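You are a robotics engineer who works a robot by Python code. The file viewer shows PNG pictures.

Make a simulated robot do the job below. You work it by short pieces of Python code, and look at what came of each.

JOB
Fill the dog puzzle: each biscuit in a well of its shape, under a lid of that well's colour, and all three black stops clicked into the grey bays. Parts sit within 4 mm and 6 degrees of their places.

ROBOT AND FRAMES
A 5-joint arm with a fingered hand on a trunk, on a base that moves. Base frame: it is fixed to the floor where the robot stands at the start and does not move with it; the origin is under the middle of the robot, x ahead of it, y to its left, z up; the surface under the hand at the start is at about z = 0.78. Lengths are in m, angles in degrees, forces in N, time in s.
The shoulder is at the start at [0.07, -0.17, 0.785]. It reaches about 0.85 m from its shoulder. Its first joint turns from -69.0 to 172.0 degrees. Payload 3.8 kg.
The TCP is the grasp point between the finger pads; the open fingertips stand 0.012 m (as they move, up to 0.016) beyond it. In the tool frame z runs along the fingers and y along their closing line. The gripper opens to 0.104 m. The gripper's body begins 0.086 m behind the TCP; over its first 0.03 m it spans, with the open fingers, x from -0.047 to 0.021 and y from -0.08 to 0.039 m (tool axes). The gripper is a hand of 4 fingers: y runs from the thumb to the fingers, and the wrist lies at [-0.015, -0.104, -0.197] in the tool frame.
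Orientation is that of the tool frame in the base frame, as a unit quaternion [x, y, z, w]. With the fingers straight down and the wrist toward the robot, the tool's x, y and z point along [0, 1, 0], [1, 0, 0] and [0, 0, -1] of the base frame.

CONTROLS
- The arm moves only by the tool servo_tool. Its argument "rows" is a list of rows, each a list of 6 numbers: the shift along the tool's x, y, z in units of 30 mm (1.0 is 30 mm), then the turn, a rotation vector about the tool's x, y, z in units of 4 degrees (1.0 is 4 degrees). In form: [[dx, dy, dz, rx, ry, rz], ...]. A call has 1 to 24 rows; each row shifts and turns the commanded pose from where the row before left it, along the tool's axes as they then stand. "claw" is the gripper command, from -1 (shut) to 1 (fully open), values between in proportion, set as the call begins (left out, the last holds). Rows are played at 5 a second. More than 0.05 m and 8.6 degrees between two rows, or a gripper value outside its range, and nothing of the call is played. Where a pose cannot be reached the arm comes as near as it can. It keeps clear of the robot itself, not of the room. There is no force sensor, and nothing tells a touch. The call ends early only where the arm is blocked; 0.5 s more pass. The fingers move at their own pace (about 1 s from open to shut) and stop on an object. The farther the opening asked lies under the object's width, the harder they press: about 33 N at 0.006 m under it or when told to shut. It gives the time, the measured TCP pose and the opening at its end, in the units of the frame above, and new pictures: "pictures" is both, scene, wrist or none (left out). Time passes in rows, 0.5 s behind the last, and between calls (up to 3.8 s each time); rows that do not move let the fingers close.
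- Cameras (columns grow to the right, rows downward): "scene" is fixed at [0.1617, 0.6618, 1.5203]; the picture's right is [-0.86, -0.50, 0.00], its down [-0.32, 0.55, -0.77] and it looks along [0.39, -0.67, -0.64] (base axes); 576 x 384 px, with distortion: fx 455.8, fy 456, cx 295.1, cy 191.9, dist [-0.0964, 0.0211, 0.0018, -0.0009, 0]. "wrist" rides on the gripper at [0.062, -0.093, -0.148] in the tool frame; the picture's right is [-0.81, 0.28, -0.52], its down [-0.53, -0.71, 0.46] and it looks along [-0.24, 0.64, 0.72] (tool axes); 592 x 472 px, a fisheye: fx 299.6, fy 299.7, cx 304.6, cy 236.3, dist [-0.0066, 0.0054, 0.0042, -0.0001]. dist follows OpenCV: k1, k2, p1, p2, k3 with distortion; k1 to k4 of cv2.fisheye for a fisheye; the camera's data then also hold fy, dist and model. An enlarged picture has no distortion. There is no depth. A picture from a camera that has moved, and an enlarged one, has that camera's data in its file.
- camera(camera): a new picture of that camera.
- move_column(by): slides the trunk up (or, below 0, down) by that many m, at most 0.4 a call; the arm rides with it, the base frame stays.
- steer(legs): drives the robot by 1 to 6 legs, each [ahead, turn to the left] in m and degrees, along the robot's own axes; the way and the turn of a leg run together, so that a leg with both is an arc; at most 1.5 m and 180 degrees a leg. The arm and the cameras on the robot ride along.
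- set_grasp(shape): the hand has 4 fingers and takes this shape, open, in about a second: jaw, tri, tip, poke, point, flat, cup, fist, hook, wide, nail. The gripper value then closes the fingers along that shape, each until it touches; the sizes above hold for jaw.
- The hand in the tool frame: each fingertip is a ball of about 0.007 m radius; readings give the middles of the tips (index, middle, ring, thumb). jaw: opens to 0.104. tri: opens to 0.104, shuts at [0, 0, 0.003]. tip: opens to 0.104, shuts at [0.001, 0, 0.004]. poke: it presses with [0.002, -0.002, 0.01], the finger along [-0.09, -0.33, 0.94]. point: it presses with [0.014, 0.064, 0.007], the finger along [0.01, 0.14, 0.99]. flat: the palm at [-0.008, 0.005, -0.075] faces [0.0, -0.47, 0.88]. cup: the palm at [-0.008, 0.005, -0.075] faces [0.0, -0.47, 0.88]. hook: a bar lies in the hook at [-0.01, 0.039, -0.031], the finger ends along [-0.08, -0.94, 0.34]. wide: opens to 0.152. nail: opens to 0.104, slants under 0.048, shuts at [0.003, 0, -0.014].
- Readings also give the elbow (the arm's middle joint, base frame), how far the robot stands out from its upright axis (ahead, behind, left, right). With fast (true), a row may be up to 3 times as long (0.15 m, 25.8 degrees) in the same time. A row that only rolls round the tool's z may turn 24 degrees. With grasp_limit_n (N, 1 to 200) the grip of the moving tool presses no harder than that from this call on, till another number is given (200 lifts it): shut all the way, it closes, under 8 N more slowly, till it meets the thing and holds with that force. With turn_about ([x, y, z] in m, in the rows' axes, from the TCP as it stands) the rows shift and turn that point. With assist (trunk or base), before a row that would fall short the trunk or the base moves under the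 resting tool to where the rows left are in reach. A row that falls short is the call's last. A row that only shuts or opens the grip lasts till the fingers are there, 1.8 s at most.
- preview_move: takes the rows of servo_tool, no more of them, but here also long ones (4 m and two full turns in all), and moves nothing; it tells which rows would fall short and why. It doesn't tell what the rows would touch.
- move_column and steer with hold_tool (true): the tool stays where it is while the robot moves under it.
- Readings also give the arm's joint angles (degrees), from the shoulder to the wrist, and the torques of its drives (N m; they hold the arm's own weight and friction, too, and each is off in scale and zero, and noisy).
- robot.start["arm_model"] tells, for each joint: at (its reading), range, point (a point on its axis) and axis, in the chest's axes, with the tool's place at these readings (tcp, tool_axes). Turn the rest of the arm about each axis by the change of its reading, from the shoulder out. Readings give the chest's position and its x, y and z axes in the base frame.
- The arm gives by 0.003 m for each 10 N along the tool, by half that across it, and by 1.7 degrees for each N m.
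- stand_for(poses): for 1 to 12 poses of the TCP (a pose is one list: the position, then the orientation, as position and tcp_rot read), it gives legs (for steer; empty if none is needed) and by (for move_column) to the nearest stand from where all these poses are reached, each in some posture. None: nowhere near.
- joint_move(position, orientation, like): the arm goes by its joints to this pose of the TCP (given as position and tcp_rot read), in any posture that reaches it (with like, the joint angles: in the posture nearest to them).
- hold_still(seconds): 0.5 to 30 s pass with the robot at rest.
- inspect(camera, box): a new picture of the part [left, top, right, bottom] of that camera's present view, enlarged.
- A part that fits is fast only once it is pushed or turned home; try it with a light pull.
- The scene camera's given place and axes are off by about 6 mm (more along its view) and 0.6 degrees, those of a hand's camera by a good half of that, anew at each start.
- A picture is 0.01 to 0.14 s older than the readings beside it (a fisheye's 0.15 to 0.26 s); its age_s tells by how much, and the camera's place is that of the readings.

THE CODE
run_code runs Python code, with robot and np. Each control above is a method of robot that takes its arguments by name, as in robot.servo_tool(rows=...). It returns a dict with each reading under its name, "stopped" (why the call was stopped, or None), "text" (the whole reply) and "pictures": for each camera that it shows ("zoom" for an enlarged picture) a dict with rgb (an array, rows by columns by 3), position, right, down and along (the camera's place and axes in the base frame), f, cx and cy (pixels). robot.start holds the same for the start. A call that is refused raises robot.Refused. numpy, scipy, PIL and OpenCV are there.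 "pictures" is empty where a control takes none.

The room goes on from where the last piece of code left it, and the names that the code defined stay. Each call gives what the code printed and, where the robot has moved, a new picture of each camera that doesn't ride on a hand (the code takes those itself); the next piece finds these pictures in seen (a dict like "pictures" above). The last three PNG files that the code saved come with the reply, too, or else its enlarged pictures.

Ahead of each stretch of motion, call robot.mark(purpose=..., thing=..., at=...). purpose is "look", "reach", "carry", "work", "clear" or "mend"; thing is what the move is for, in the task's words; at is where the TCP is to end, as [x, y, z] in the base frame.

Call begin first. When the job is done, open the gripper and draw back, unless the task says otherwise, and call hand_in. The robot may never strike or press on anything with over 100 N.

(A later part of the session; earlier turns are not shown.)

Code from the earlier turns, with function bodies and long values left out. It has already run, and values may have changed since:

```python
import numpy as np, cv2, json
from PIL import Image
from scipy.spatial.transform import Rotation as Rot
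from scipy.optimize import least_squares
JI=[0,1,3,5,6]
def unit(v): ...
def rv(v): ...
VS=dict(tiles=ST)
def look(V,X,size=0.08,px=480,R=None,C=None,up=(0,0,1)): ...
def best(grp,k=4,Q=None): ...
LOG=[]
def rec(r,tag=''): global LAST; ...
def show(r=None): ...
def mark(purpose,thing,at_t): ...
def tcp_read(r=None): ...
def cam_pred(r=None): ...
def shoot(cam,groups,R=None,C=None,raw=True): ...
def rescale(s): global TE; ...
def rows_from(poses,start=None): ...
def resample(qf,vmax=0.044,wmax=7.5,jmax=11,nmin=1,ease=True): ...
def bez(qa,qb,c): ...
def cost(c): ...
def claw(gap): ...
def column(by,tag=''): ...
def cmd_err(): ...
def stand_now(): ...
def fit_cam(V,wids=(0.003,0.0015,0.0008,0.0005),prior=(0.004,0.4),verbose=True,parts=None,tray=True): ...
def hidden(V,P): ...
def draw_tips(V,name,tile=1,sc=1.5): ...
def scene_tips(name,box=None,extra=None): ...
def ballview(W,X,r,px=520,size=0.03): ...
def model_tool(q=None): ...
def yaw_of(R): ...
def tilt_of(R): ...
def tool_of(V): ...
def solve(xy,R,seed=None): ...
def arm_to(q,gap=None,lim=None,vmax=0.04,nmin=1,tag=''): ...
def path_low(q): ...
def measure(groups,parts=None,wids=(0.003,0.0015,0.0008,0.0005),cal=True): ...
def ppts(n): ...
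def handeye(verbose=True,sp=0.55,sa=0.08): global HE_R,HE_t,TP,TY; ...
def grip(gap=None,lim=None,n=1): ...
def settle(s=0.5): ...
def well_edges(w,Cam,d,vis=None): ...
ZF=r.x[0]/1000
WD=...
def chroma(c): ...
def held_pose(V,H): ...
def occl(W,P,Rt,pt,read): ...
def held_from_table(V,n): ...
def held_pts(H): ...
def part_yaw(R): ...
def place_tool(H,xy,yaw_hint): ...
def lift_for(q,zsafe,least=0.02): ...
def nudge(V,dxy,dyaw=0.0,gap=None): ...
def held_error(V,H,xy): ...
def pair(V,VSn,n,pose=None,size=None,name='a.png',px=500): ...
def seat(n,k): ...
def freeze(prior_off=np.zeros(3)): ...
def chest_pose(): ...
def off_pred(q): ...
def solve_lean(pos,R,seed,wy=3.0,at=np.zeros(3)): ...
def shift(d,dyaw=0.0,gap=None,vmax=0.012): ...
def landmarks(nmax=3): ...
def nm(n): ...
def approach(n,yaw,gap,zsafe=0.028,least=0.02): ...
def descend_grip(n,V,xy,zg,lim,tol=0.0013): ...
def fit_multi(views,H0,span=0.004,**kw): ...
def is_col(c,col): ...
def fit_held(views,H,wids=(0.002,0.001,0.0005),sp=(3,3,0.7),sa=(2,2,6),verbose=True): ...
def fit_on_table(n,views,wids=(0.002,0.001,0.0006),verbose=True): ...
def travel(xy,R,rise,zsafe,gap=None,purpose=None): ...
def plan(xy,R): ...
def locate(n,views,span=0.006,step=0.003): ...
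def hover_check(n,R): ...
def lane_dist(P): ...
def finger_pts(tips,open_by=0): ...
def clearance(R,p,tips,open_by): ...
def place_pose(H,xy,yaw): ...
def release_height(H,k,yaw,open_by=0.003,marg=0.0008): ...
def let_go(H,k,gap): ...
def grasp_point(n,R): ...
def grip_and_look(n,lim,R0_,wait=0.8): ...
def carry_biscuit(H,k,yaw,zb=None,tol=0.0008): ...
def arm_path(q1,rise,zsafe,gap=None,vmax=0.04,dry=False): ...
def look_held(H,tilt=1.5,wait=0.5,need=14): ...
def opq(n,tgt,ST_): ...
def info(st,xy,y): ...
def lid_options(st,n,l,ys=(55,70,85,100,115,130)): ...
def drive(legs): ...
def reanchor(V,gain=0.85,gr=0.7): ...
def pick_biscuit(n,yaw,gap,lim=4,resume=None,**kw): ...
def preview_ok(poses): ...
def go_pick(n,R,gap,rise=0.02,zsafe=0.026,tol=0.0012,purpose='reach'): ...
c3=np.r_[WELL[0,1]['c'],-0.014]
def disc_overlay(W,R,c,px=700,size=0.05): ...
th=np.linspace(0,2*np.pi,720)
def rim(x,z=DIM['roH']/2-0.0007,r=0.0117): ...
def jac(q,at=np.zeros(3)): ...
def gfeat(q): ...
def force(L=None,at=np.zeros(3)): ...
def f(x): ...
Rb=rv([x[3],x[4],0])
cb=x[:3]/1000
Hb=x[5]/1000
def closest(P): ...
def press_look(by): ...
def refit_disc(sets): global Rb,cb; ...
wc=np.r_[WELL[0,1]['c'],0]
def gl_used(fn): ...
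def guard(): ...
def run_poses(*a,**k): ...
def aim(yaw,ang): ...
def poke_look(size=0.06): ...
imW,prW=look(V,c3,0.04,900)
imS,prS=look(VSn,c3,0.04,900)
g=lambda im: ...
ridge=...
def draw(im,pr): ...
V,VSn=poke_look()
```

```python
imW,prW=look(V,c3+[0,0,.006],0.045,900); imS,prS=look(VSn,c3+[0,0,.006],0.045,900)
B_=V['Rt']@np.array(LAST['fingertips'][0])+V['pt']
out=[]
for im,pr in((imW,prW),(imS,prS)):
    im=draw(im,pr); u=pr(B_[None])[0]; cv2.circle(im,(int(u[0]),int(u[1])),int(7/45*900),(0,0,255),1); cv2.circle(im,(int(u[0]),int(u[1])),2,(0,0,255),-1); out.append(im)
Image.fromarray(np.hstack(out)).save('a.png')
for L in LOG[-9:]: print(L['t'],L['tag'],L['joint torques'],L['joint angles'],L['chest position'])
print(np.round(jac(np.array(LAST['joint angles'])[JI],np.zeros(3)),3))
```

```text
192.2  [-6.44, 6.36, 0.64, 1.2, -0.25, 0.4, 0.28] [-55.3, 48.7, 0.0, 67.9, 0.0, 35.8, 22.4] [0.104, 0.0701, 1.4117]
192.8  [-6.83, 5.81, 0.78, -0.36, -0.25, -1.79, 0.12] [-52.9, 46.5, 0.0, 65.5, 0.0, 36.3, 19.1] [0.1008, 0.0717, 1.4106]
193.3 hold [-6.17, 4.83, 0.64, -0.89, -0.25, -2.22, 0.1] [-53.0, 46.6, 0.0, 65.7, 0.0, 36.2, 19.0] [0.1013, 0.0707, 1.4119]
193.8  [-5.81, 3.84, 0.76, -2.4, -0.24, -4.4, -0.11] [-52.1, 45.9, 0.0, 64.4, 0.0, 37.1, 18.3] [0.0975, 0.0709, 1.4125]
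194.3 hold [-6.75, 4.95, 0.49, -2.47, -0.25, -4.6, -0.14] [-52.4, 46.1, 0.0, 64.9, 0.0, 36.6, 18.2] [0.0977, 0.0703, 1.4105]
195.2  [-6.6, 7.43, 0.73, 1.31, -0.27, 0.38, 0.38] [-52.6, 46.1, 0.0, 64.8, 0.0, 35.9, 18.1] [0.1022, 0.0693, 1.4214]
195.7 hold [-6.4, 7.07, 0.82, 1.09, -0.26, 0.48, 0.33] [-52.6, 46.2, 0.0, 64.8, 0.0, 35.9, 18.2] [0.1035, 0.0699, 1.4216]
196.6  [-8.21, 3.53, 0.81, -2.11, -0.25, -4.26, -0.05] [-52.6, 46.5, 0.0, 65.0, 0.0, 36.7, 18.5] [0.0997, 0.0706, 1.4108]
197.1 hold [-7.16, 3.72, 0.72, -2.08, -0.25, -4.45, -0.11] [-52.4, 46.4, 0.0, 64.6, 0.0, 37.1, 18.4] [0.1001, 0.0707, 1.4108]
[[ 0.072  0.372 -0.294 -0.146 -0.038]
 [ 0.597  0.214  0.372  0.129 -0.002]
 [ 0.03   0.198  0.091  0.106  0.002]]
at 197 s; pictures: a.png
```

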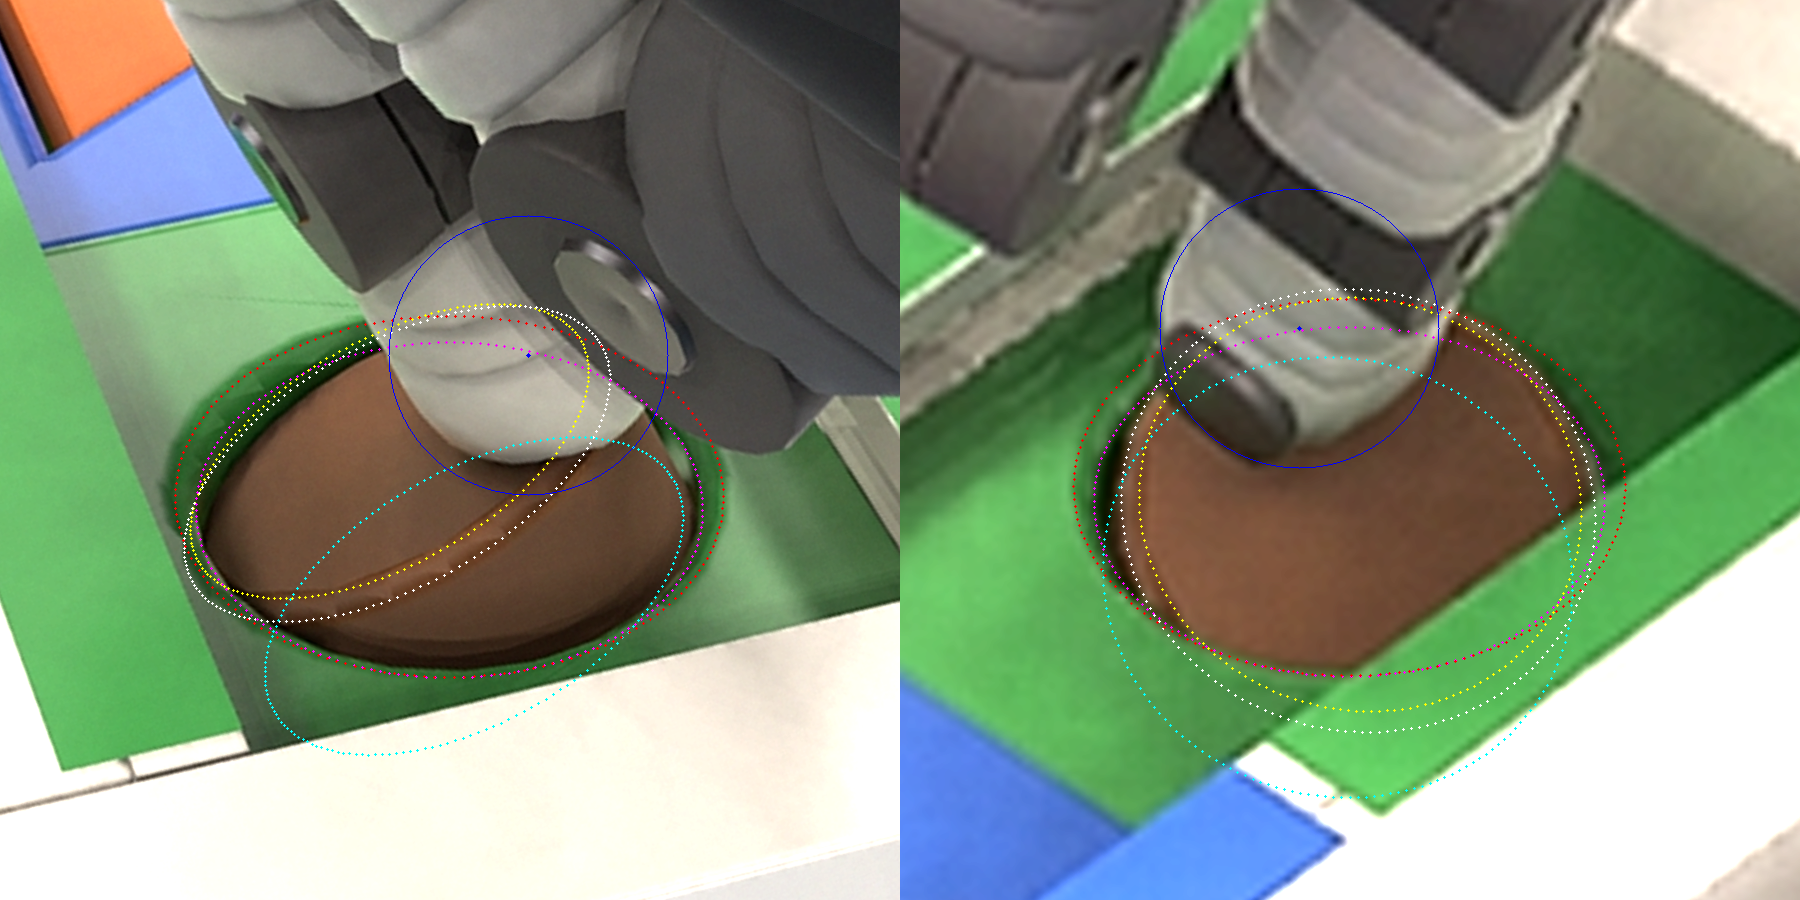

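```python
Vs=[shoot('wrist',[(c3+[0.006,-0.006,0.002],60)],R=V['R'],C=V['C']) for _ in range(6)]
acc=np.mean([look(W,c3+[0.003,-0.003,.003],0.032,1100)[0].astype(float) for W in Vs],0); _,prW=look(Vs[0],c3+[0.003,-0.003,.003],0.032,1100)
im=np.clip(255*(acc/170)**0.7,0,255).astype(np.uint8); Image.fromarray(im).save('a.png')
print(V['C']-wc)
```

```text
[-0.0465 -0.1378  0.1166]
at 197 s; pictures: a.png
```

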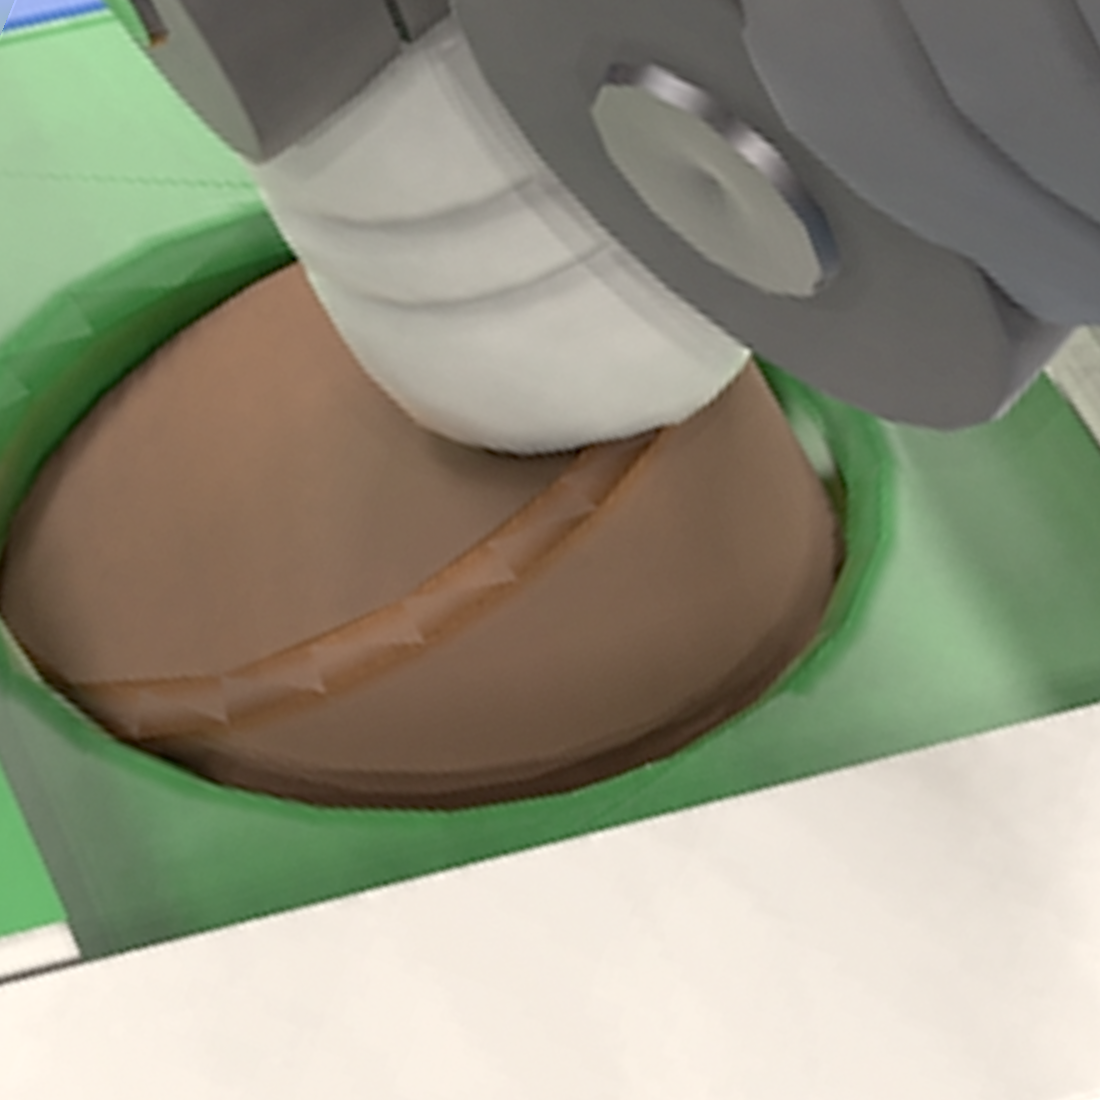

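```python
u2=unit(np.array([-Rb[0,2],-Rb[1,2],0]))
shift(u2*0.005+np.array([0,0,-0.002])); settle()
V,VSn=poke_look()
```

```text
cam fit wrist n 495 tray 333 ['B3', 'C3', 'G1', 'G2', 'R3'] res 0.100 shift [ 0.54 -0.85 -0.65 -0.02 -0.04 -0.15] sd [0.18 0.11 0.21 0.04 0.04 0.04]
tool [  6.2 -82.1   1.5] yaw 110.41 tilt [ 12.38 -11.04] | vs model [-5.4  2.6  6.4] [1.2  0.76 0.52] | vs reading [ 1.  -1.  -0.7]
[0.0016, 0.0031, 0.0036] force [-13.5  -7.4  48.5] tips [[4.4, -0.4, -1.9], [6.8, -14.4, 48.6], [20.9, -14.1, 61.0], [-6.2, -16.4, 39.0]]
at 198 s; pictures: scene, a.png
```

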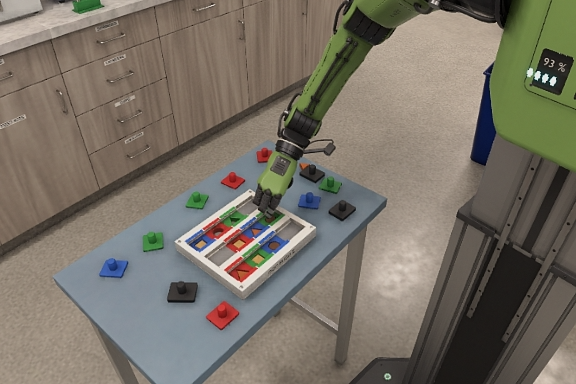

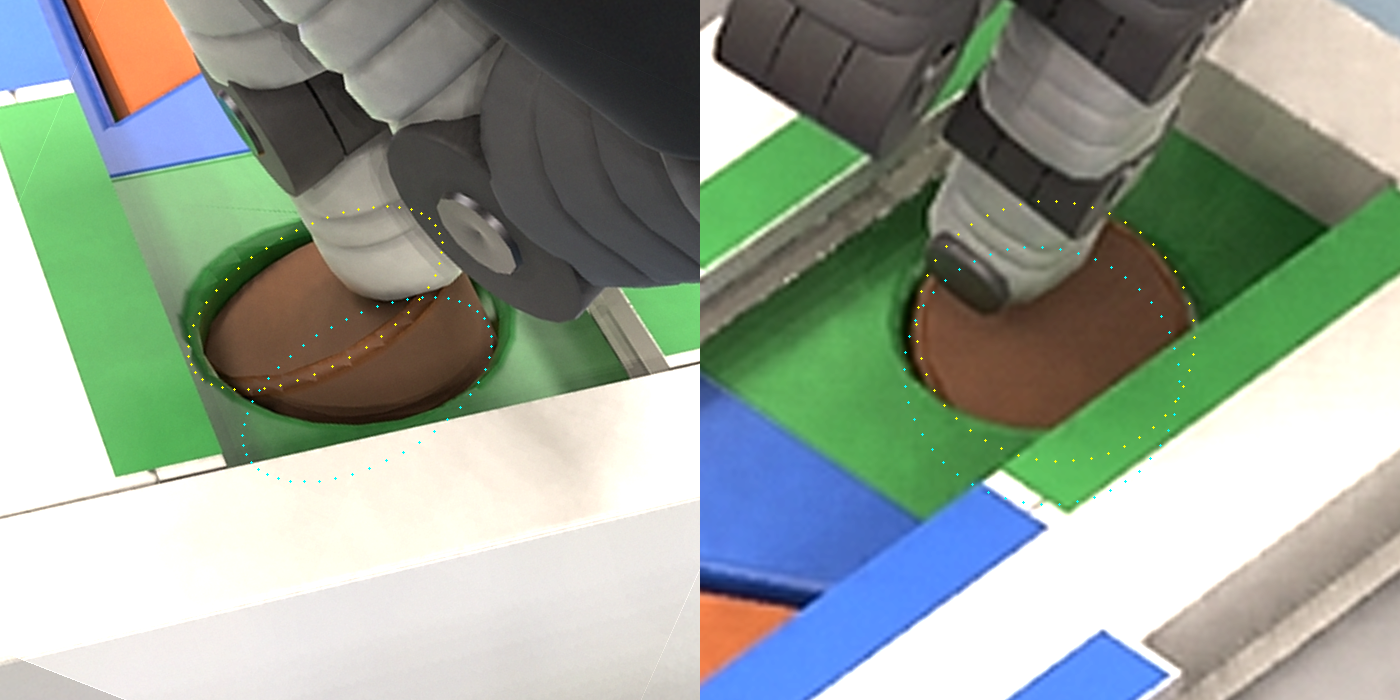

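```python
Vs=[shoot('wrist',[(c3+[0.0,0.0,0.003],70)],R=V['R'],C=V['C']) for _ in range(6)]
X0=c3+[0.0,0.0,.004]
acc=np.mean([look(W,X0,0.034,1200)[0].astype(float) for W in Vs],0); _,prW=look(Vs[0],X0,0.034,1200)
imW=np.clip(255*(acc/170)**0.7,0,255).astype(np.uint8); Image.fromarray(imW).save('a.png')
Ss=[shoot('scene',[(X0,60)],raw=False) for _ in range(6)]
acc=np.mean([look(W,X0,0.034,1000)[0].astype(float) for W in Ss],0); _,prS=look(Ss[0],X0,0.034,1000)
imS=np.clip(255*(acc/170)**0.7,0,255).astype(np.uint8); Image.fromarray(imS).save('b.png')
```

```text
at 198 s; pictures: a.png, b.png
```

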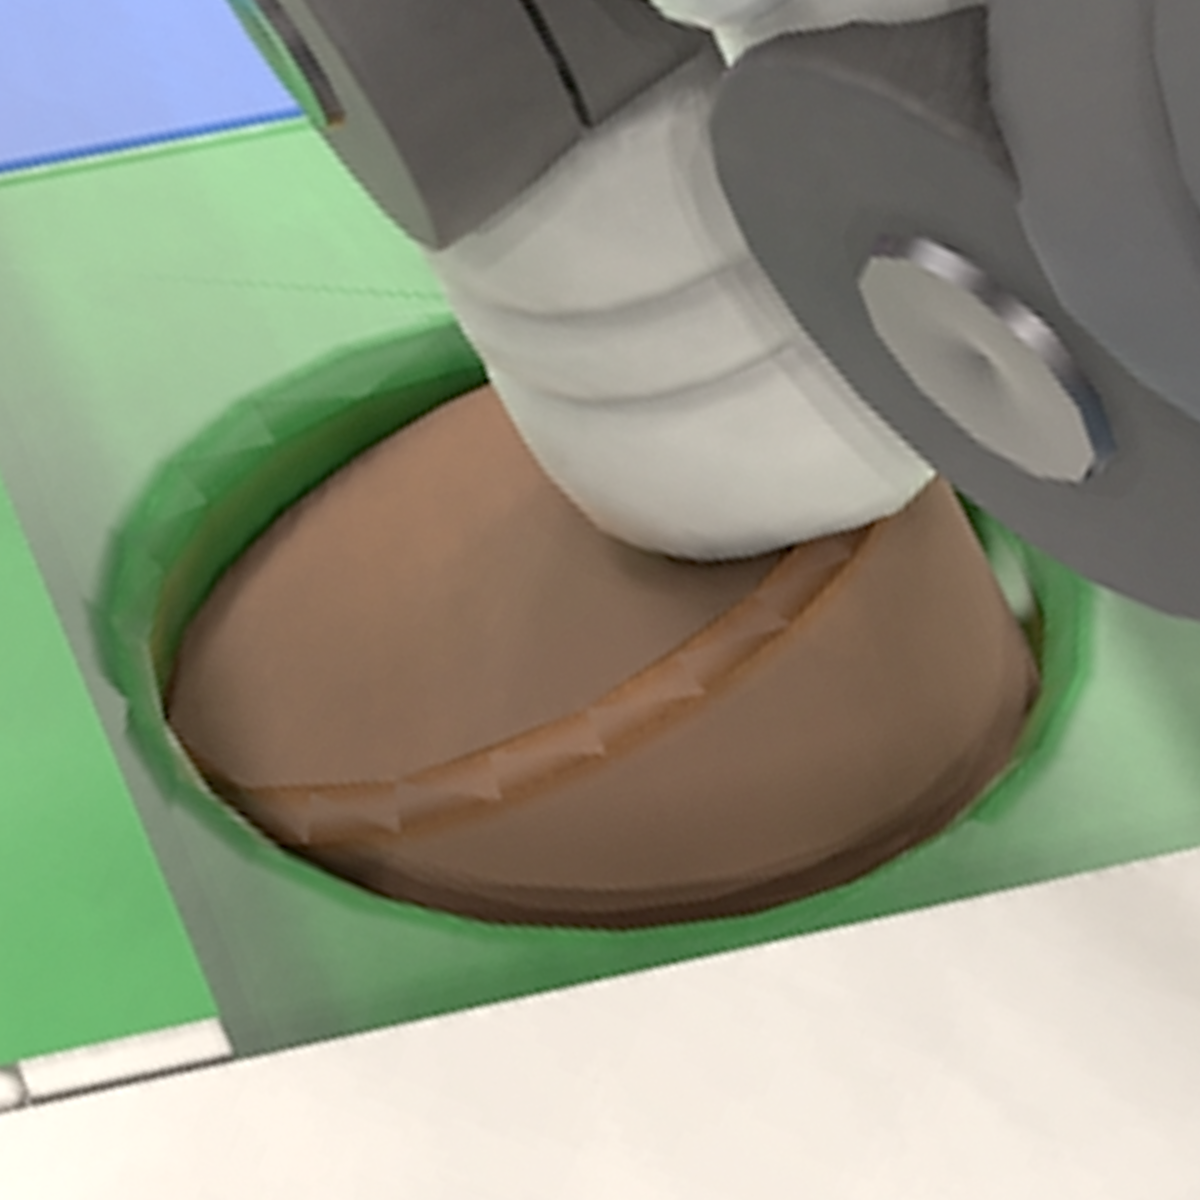

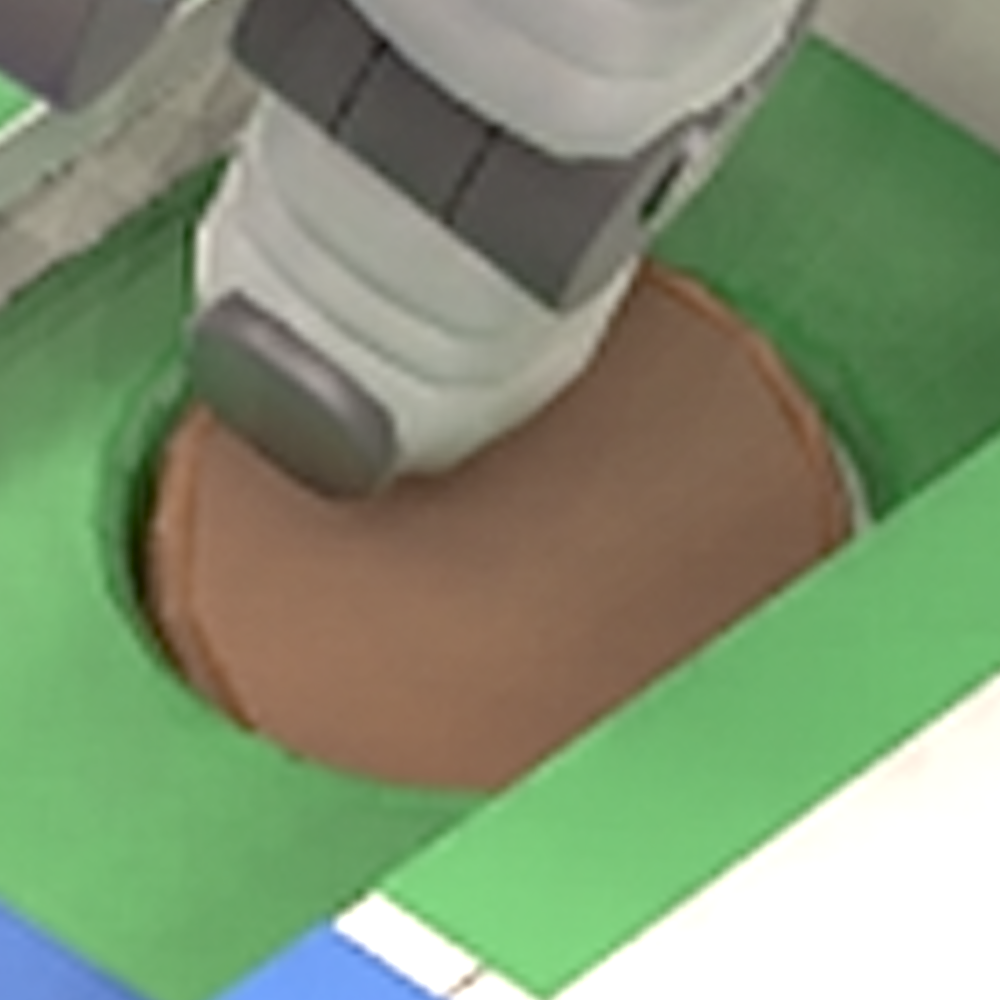

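```python
T_=np.linspace(0,2*np.pi,720)
def circ(c,Rr,z,r): return c+np.c_[r*np.cos(T_),r*np.sin(T_),z+0*T_]@Rr.T
def dist(pr,P,us,off): 
    U=pr(P)+off; return np.array([np.linalg.norm(U-u,axis=1).min() for u in np.array(us,float)])
Wout=[(455,315),(345,345),(240,395),(165,463),(115,530),(95,630),(1090,600),(1085,690),(1045,765),(980,820)]
Win=[(380,385),(272,440),(205,505),(167,572),(150,650),(1040,680),(1043,620),(1020,750)]
Sout=[(100,520),(125,410),(175,345),(880,450),(820,350),(260,738),(350,775),(450,790),(160,665)]
def ff(x):
    c=wc+x[:3]/1000; Rr=rv([x[3],x[4],0]); oW=x[5:7]; oS=x[7:9]; h=Hb/2
    r=[dist(prW,circ(wc,np.eye(3),ZF,.0139),Wout,oW),dist(prW,circ(wc,np.eye(3),ZF-.001,.01285),Win,oW),dist(prS,circ(wc,np.eye(3),ZF,.0139),Sout,oS)*.6,
     dist(prW,circ(c,Rr,h,.0111),[(240,790),(310,790),(398,783),(493,752),(590,710),(678,655),(755,593),(795,548),(490,385),(400,432),(300,497),(215,590),(180,660)],oW),
     dist(prW,circ(c,Rr,h-.0008,.0119),[(305,843),(400,830),(502,798),(606,750),(705,690),(788,622),(850,560),(885,520)],oW),
     dist(prS,circ(c,Rr,h,.0111),[(188,590),(190,520),(205,440),(215,665),(245,718),(655,280),(740,345),(800,430),(828,510)],oS)*.6,
     dist(prS,circ(c,Rr,h-.0008,.0119),[(165,450),(160,520),(670,268),(765,335),(825,425),(850,510)],oS)*.6]
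    return np.concatenate(r)
r_=least_squares(ff,np.r_[0,0,-13.5,np.degrees(Rot.from_matrix(Rb).as_rotvec())[:2],0,0,0,0],x_scale=[1,1,1,5,5,20,20,20,20]); x_=r_.x
Rb=rv([x_[3],x_[4],0]); cb=wc+x_[:3]/1000
print(np.round(x_,2),'res',np.round(r_.fun,0),'tilt',np.degrees(np.arccos(Rb[2,2])),'az',np.degrees(np.arctan2(-Rb[1,2],-Rb[0,2])))
Pb=circ(cb,Rb,-Hb/2,.0119); Pt=circ(cb,Rb,Hb/2,.0119); print('bottom rim z',Pb[:,2].min(),Pb[:,2].max(),'top rim',Pt[:,2].min(),Pt[:,2].max(),(Pt[Pt[:,2].argmax()]-wc)*1000)
im=imW.copy()
for P,col in((circ(wc,np.eye(3),ZF,.0139),(255,0,0)),(circ(wc,np.eye(3),ZF-.001,.01285),(255,0,255)),(circ(cb,Rb,Hb/2,.0111),(255,255,0)),(circ(cb,Rb,Hb/2-.0008,.0119),(255,255,255)),(circ(cb,Rb,-Hb/2+.0008,.0119),(0,255,255)),(Pb,(0,0,255))):
    for u in (prW(P)+x_[5:7])[::5]: cv2.circle(im,(int(u[0]),int(u[1])),1,col,-1)
Image.fromarray(im).save('a.png')
```

```text
[  0.     0.13 -14.26 -17.29 -21.24  -1.77 -12.25   1.88   5.77] res [ 2.  2.  6.  4. 11. 13.  3.  9. 11.  4.  2.  1.  5.  8.  4.  6.  5.  2.  4.  0.  2. 10.  3.  3.  2.  3.  3.  1.  7.  2.  4.  1.  3.  3.  7.  2.  1.  5.  1.
  4.  5.  4.  3.  2.  2.  1.  2.  8.  2.  5.  4.  4.  3.  3.  4.  4.  2.  4.  2.  1.  1.  1.  1.] tilt 27.388359356061905 az -39.151064856066775
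bottom rim z -0.02451301865473917 -0.013564584403037871 top rim -0.014950855708255174 -0.004002421456553877 [ 6.2896 -4.9585 -4.0024]
at 198 s; pictures: a.png
```

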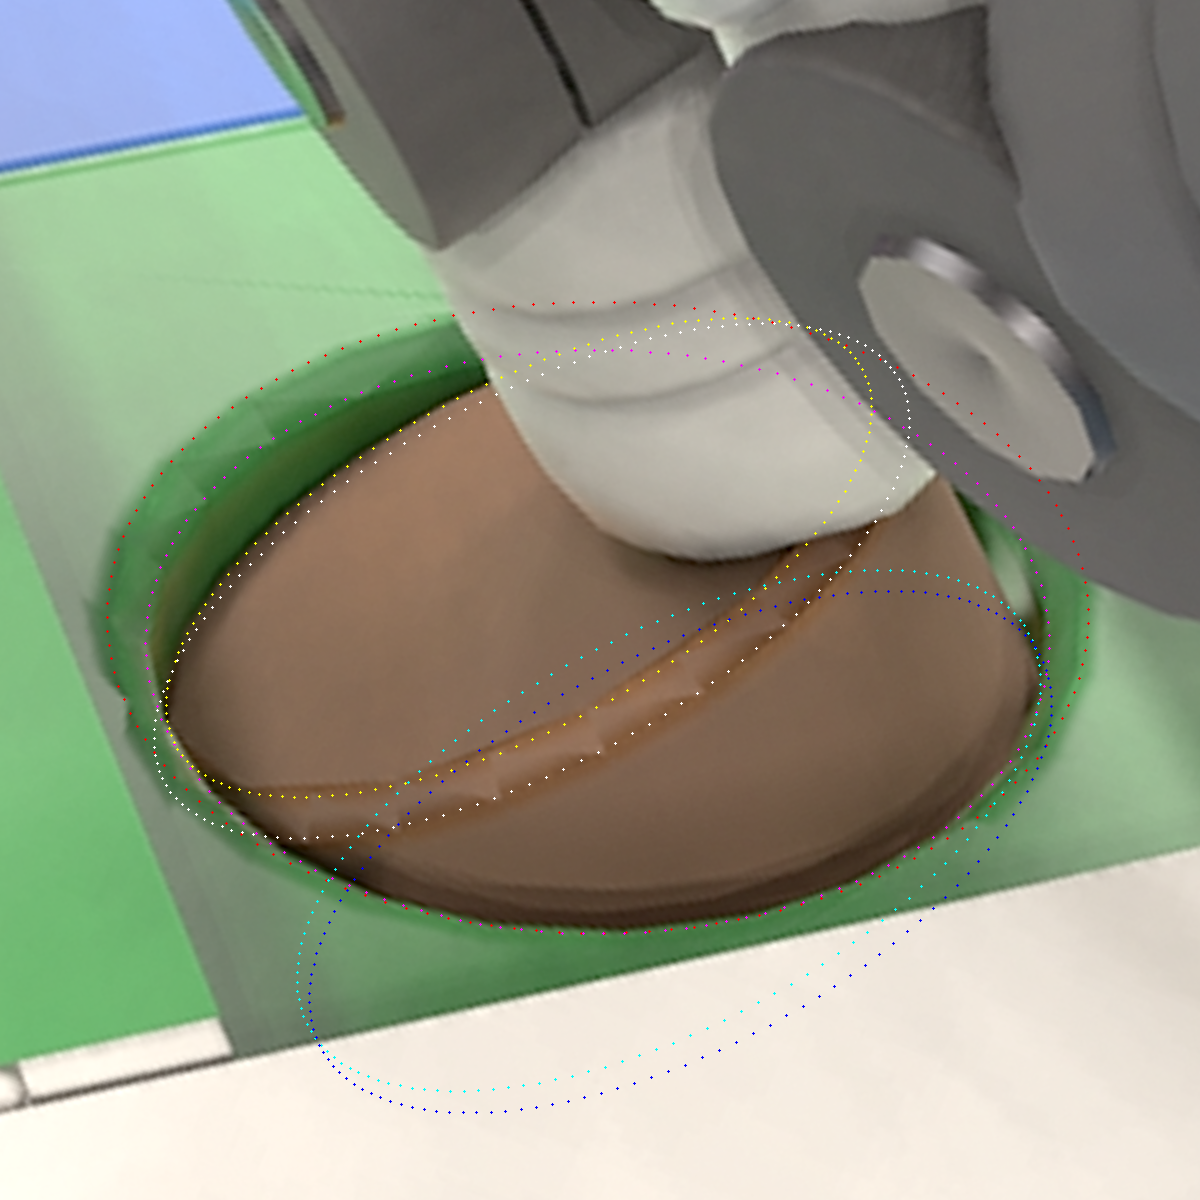

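```python
X1=wc+[0.005,0.01,0.015]
Ss=[shoot('scene',[(X1+np.array([[-.05,0,0],[.05,0,0],[0,.05,0],[0,-.04,0],[0,0,.06],[0,0,0]]),96)],raw=False) for _ in range(3)]
acc=np.mean([look(W,X1,0.12,1200)[0].astype(float) for W in Ss],0); _,prS2=look(Ss[0],X1,0.12,1200)
im=np.clip(255*(acc/230)**0.8,0,255).astype(np.uint8)
for t in LAST['fingertips']:
    P=V['Rt']@np.array(t)+V['pt']; u=prS2(P[None])[0]; cv2.circle(im,(int(u[0]),int(u[1])),4,(255,0,0),-1)
for yy in (0.02,0.03,0.04):
  for xx in(-0.011,-0.028):
    P=V['Rt']@np.array([xx,yy,-0.012])+V['pt']; u=prS2(P[None])[0]; cv2.circle(im,(int(u[0]),int(u[1])),3,(0,255,255),-1); print(xx,yy,np.round((P-wc)*1000,1))
Image.fromarray(im).save('a.png')
print(V['Rt'],VS['C']-wc)
```

```text
-0.011 0.02 [ 7.1 15.9 18.5]
-0.028 0.02 [22.7 21.  22.8]
-0.011 0.03 [ 3.6 25.1 19.9]
-0.028 0.03 [19.3 30.3 24.1]
-0.011 0.04 [ 0.2 34.4 21.2]
-0.028 0.04 [15.8 39.6 25.5]
[[-0.9186 -0.3455  0.1919]
 [-0.3051  0.9285  0.2114]
 [-0.2512  0.1356 -0.9584]] [-0.5347  0.5569  0.7121]
at 198 s; pictures: a.png
```

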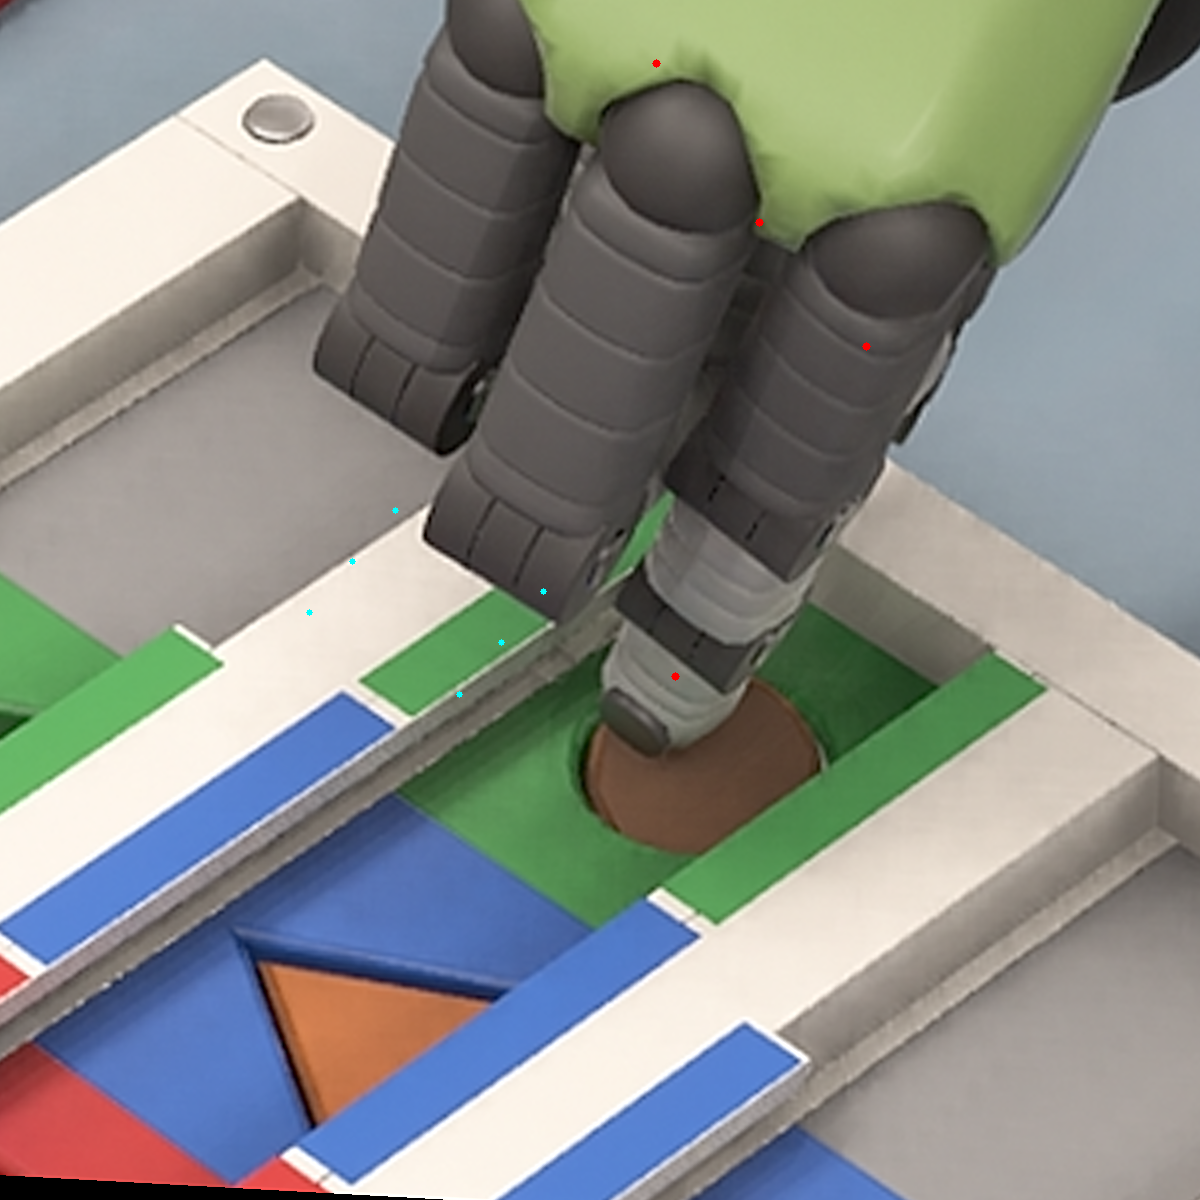

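```python
def disc_view(V,name=None,n=4):
    Vs=[shoot('wrist',[(c3+[0.0,0.0,0.003],70)],R=V['R'],C=V['C'],raw=False) for _ in range(n)]
    acc=np.mean([look(W,X0,0.034,1200)[0].astype(float) for W in Vs],0); pr=look(Vs[0],X0,0.034,1200)[1]
    im=np.clip(255*(acc/170)**0.7,0,255).astype(np.uint8); raw=im.copy()
    for P,col in((circ(wc,np.eye(3),ZF,.0139),(255,0,0)),(circ(wc,np.eye(3),ZF-.001,.01285),(255,0,255)),(circ(cb,Rb,Hb/2,.0111),(255,255,0)),(circ(cb,Rb,Hb/2-.0008,.0119),(255,255,255))):
        for u in (pr(P)+[-2,-12])[::5]: cv2.circle(im,(int(u[0]),int(u[1])),2,col,-1)
    if name: Image.fromarray(im).save(name)
    return raw,pr
settle(5); V,VSn=poke_look(); im2,pr2=disc_view(V,'b.png')
```

```text
cam fit wrist n 488 tray 329 ['B3', 'C3', 'G1', 'G2', 'R3'] res 0.098 shift [-1.02  0.27  0.04 -0.09 -0.15 -0.07] sd [0.15 0.11 0.17 0.03 0.04 0.03]
tool [  5.5 -79.1   1.4] yaw 110.40 tilt [ 12.41 -11.  ] | vs model [-6.1  5.6  6.3] [1.23 0.79 0.51] | vs reading [-0.6  0.  -0. ]
[0.0019, 0.0013, 0.0032] force [-13.1  -3.   43.6] tips [[3.9, 0.8, -2.0], [6.1, -11.4, 48.4], [20.2, -11.1, 60.8], [-6.9, -13.4, 38.8]]
at 203 s; pictures: scene, a.png, b.png
```

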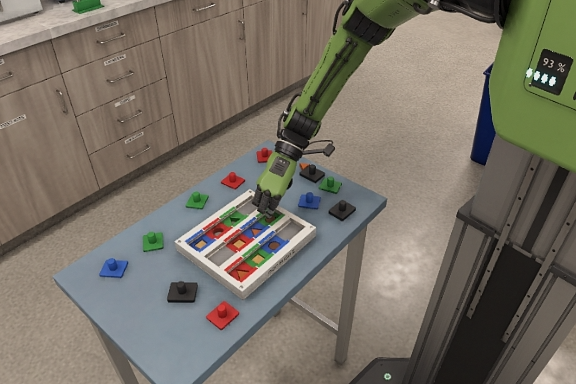

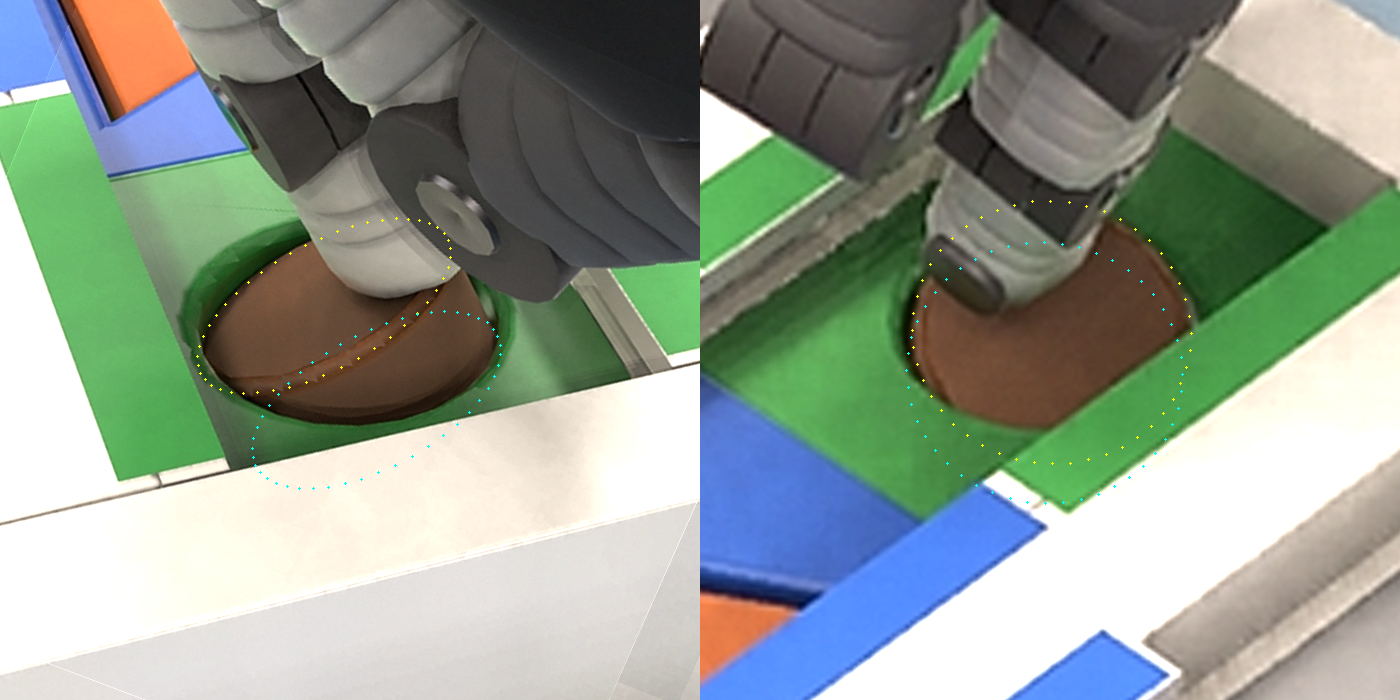

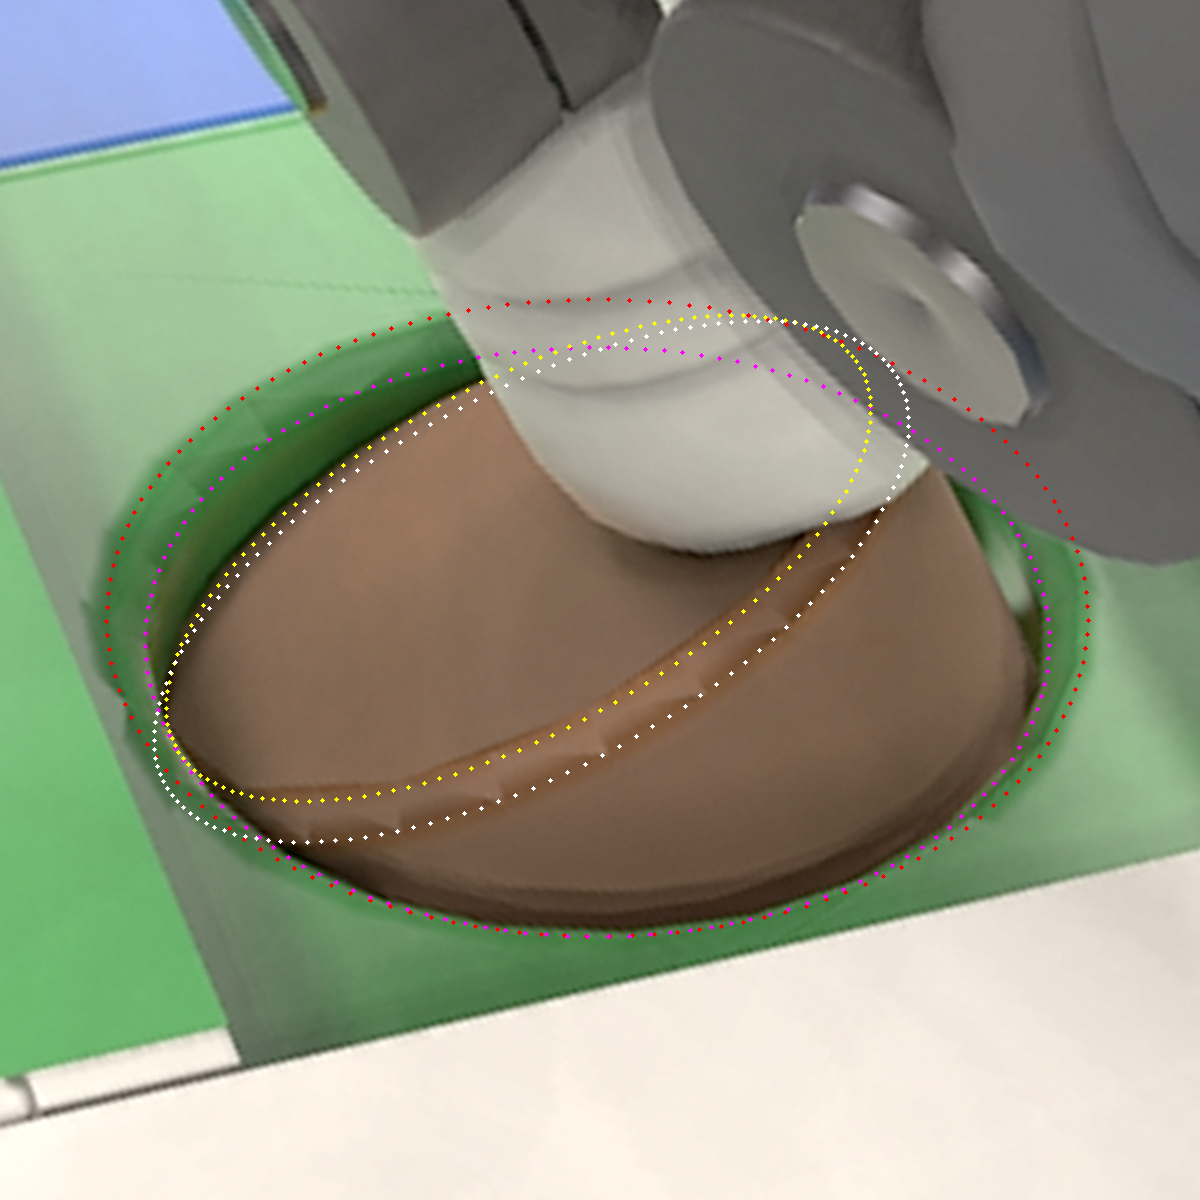

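```python
u2=unit(np.array([-Rb[0,2],-Rb[1,2],0])); v2=np.array([-u2[1],u2[0],0])
def uv(P): d=P-wc; return np.round([d@u2*1000,d@v2*1000,d[2]*1000],1)
def ballp(V): return V['Rt']@np.array(LAST['fingertips'][0])+V['pt']
column(0.015)
shift(np.array([-0.0072,-0.0042,0])); settle()
V,VSn=poke_look(); im3,pr3=disc_view(V,'b.png'); print('ball u,v,z',uv(ballp(V)))
```

```text
cam fit wrist n 535 tray 342 ['B3', 'C3', 'G2', 'R1', 'R3'] res 0.103 shift [ 0.46  0.18 -0.47 -0.02 -0.04  0.04] sd [0.18 0.12 0.22 0.04 0.04 0.03]
tool [  6.6 -89.1   9.7] yaw 110.05 tilt [ 10.95 -11.08] | vs model [ 2.2 -0.2 -0.4] [0.06 0.07 0.14] | vs reading [ 0.4  0.2 -0.5]
[0.0021, 0.0016, 0.0026] force [1.6 0.9 1.6] tips [[4.6, -9.2, 6.9], [7.2, -20.3, 57.1], [21.3, -19.8, 69.4], [-5.8, -22.5, 47.5]]
ball u,v,z [ 9.4 -4.2  6.9]
at 205 s; pictures: scene, a.png, b.png
```

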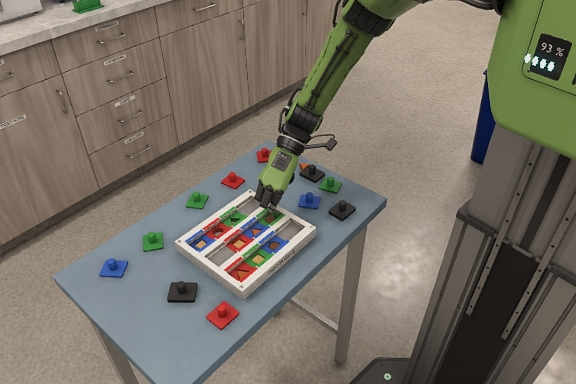

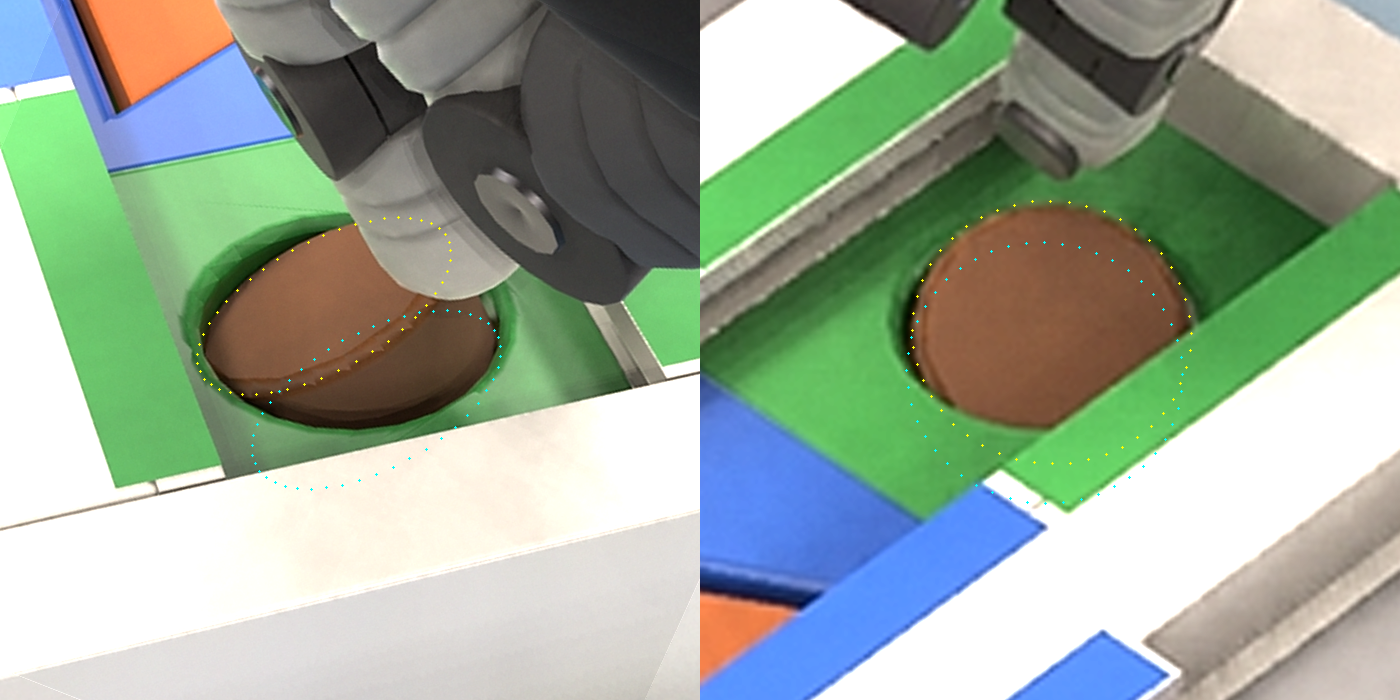

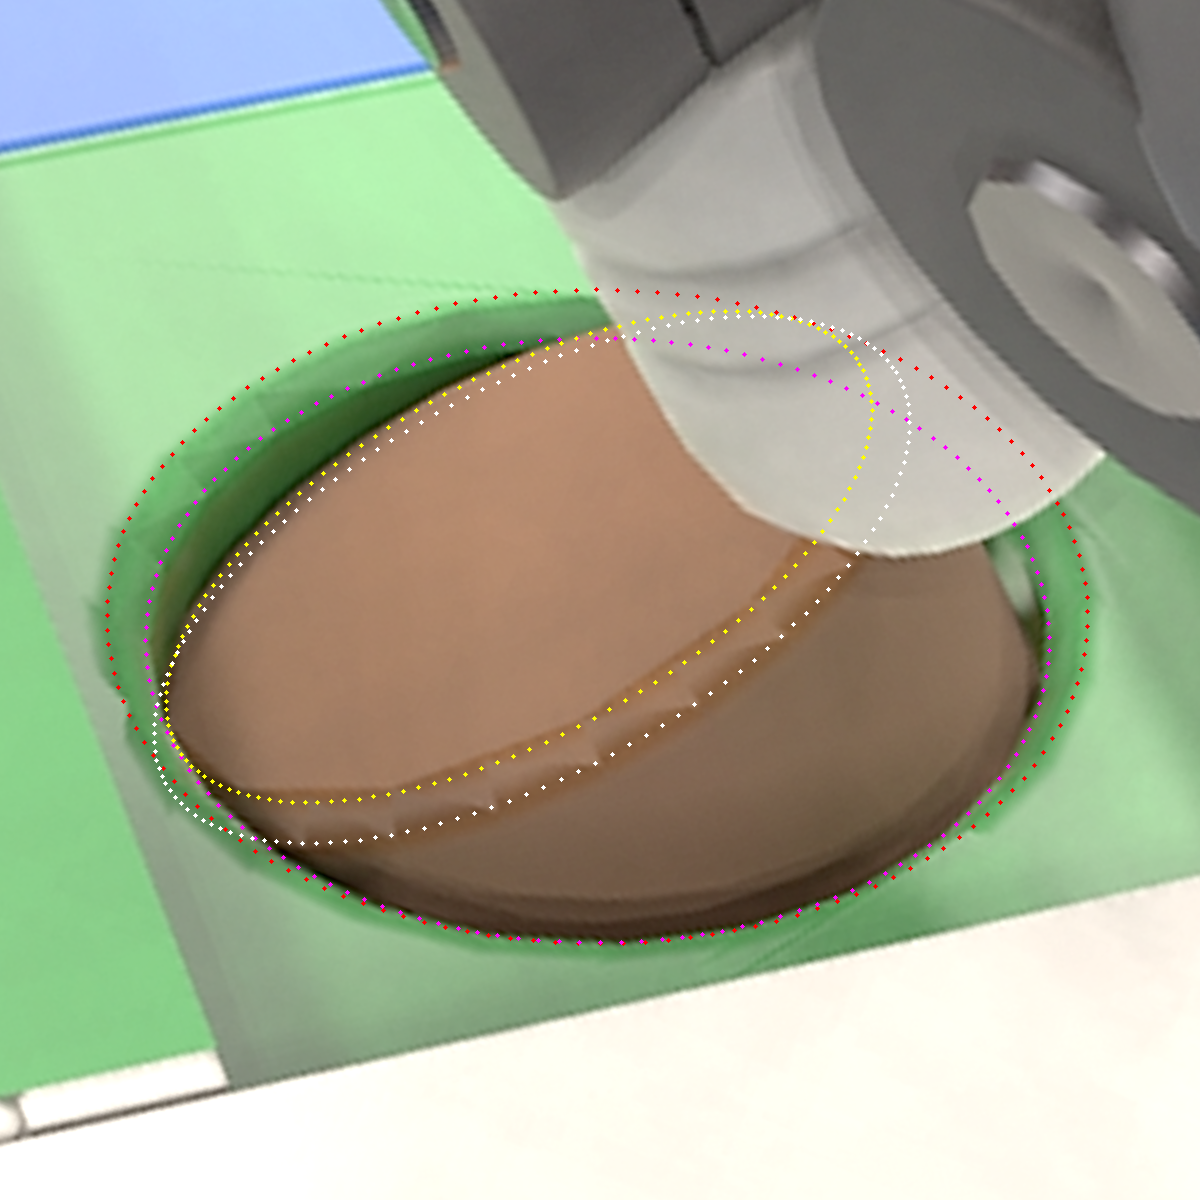

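```python
column(-0.0135); settle()
V,VSn=poke_look(); im3,pr3=disc_view(V,'b.png'); print('ball u,v,z',uv(ballp(V)))
```

```text
cam fit wrist n 479 tray 315 ['B3', 'C3', 'G1', 'G2', 'R3'] res 0.087 shift [-0.68 -0.95 -0.7  -0.04 -0.03 -0.01] sd [0.15 0.11 0.17 0.04 0.03 0.03]
tool [  2.7 -84.5   1.6] yaw 110.21 tilt [ 11.64 -11.  ] | vs model [-1.7  4.5  5. ] [0.72 0.12 0.28] | vs reading [-0.6 -1.1 -0.8]
[0.0027, -0.0017, 0.0018] force [-2.9 -0.9 38.4] tips [[1.1, -7.9, -1.0], [3.4, -16.2, 48.8], [17.4, -15.7, 61.2], [-9.5, -19.9, 39.4]]
ball u,v,z [ 5.9 -5.4 -1. ]
at 207 s; pictures: scene, a.png, b.png
```

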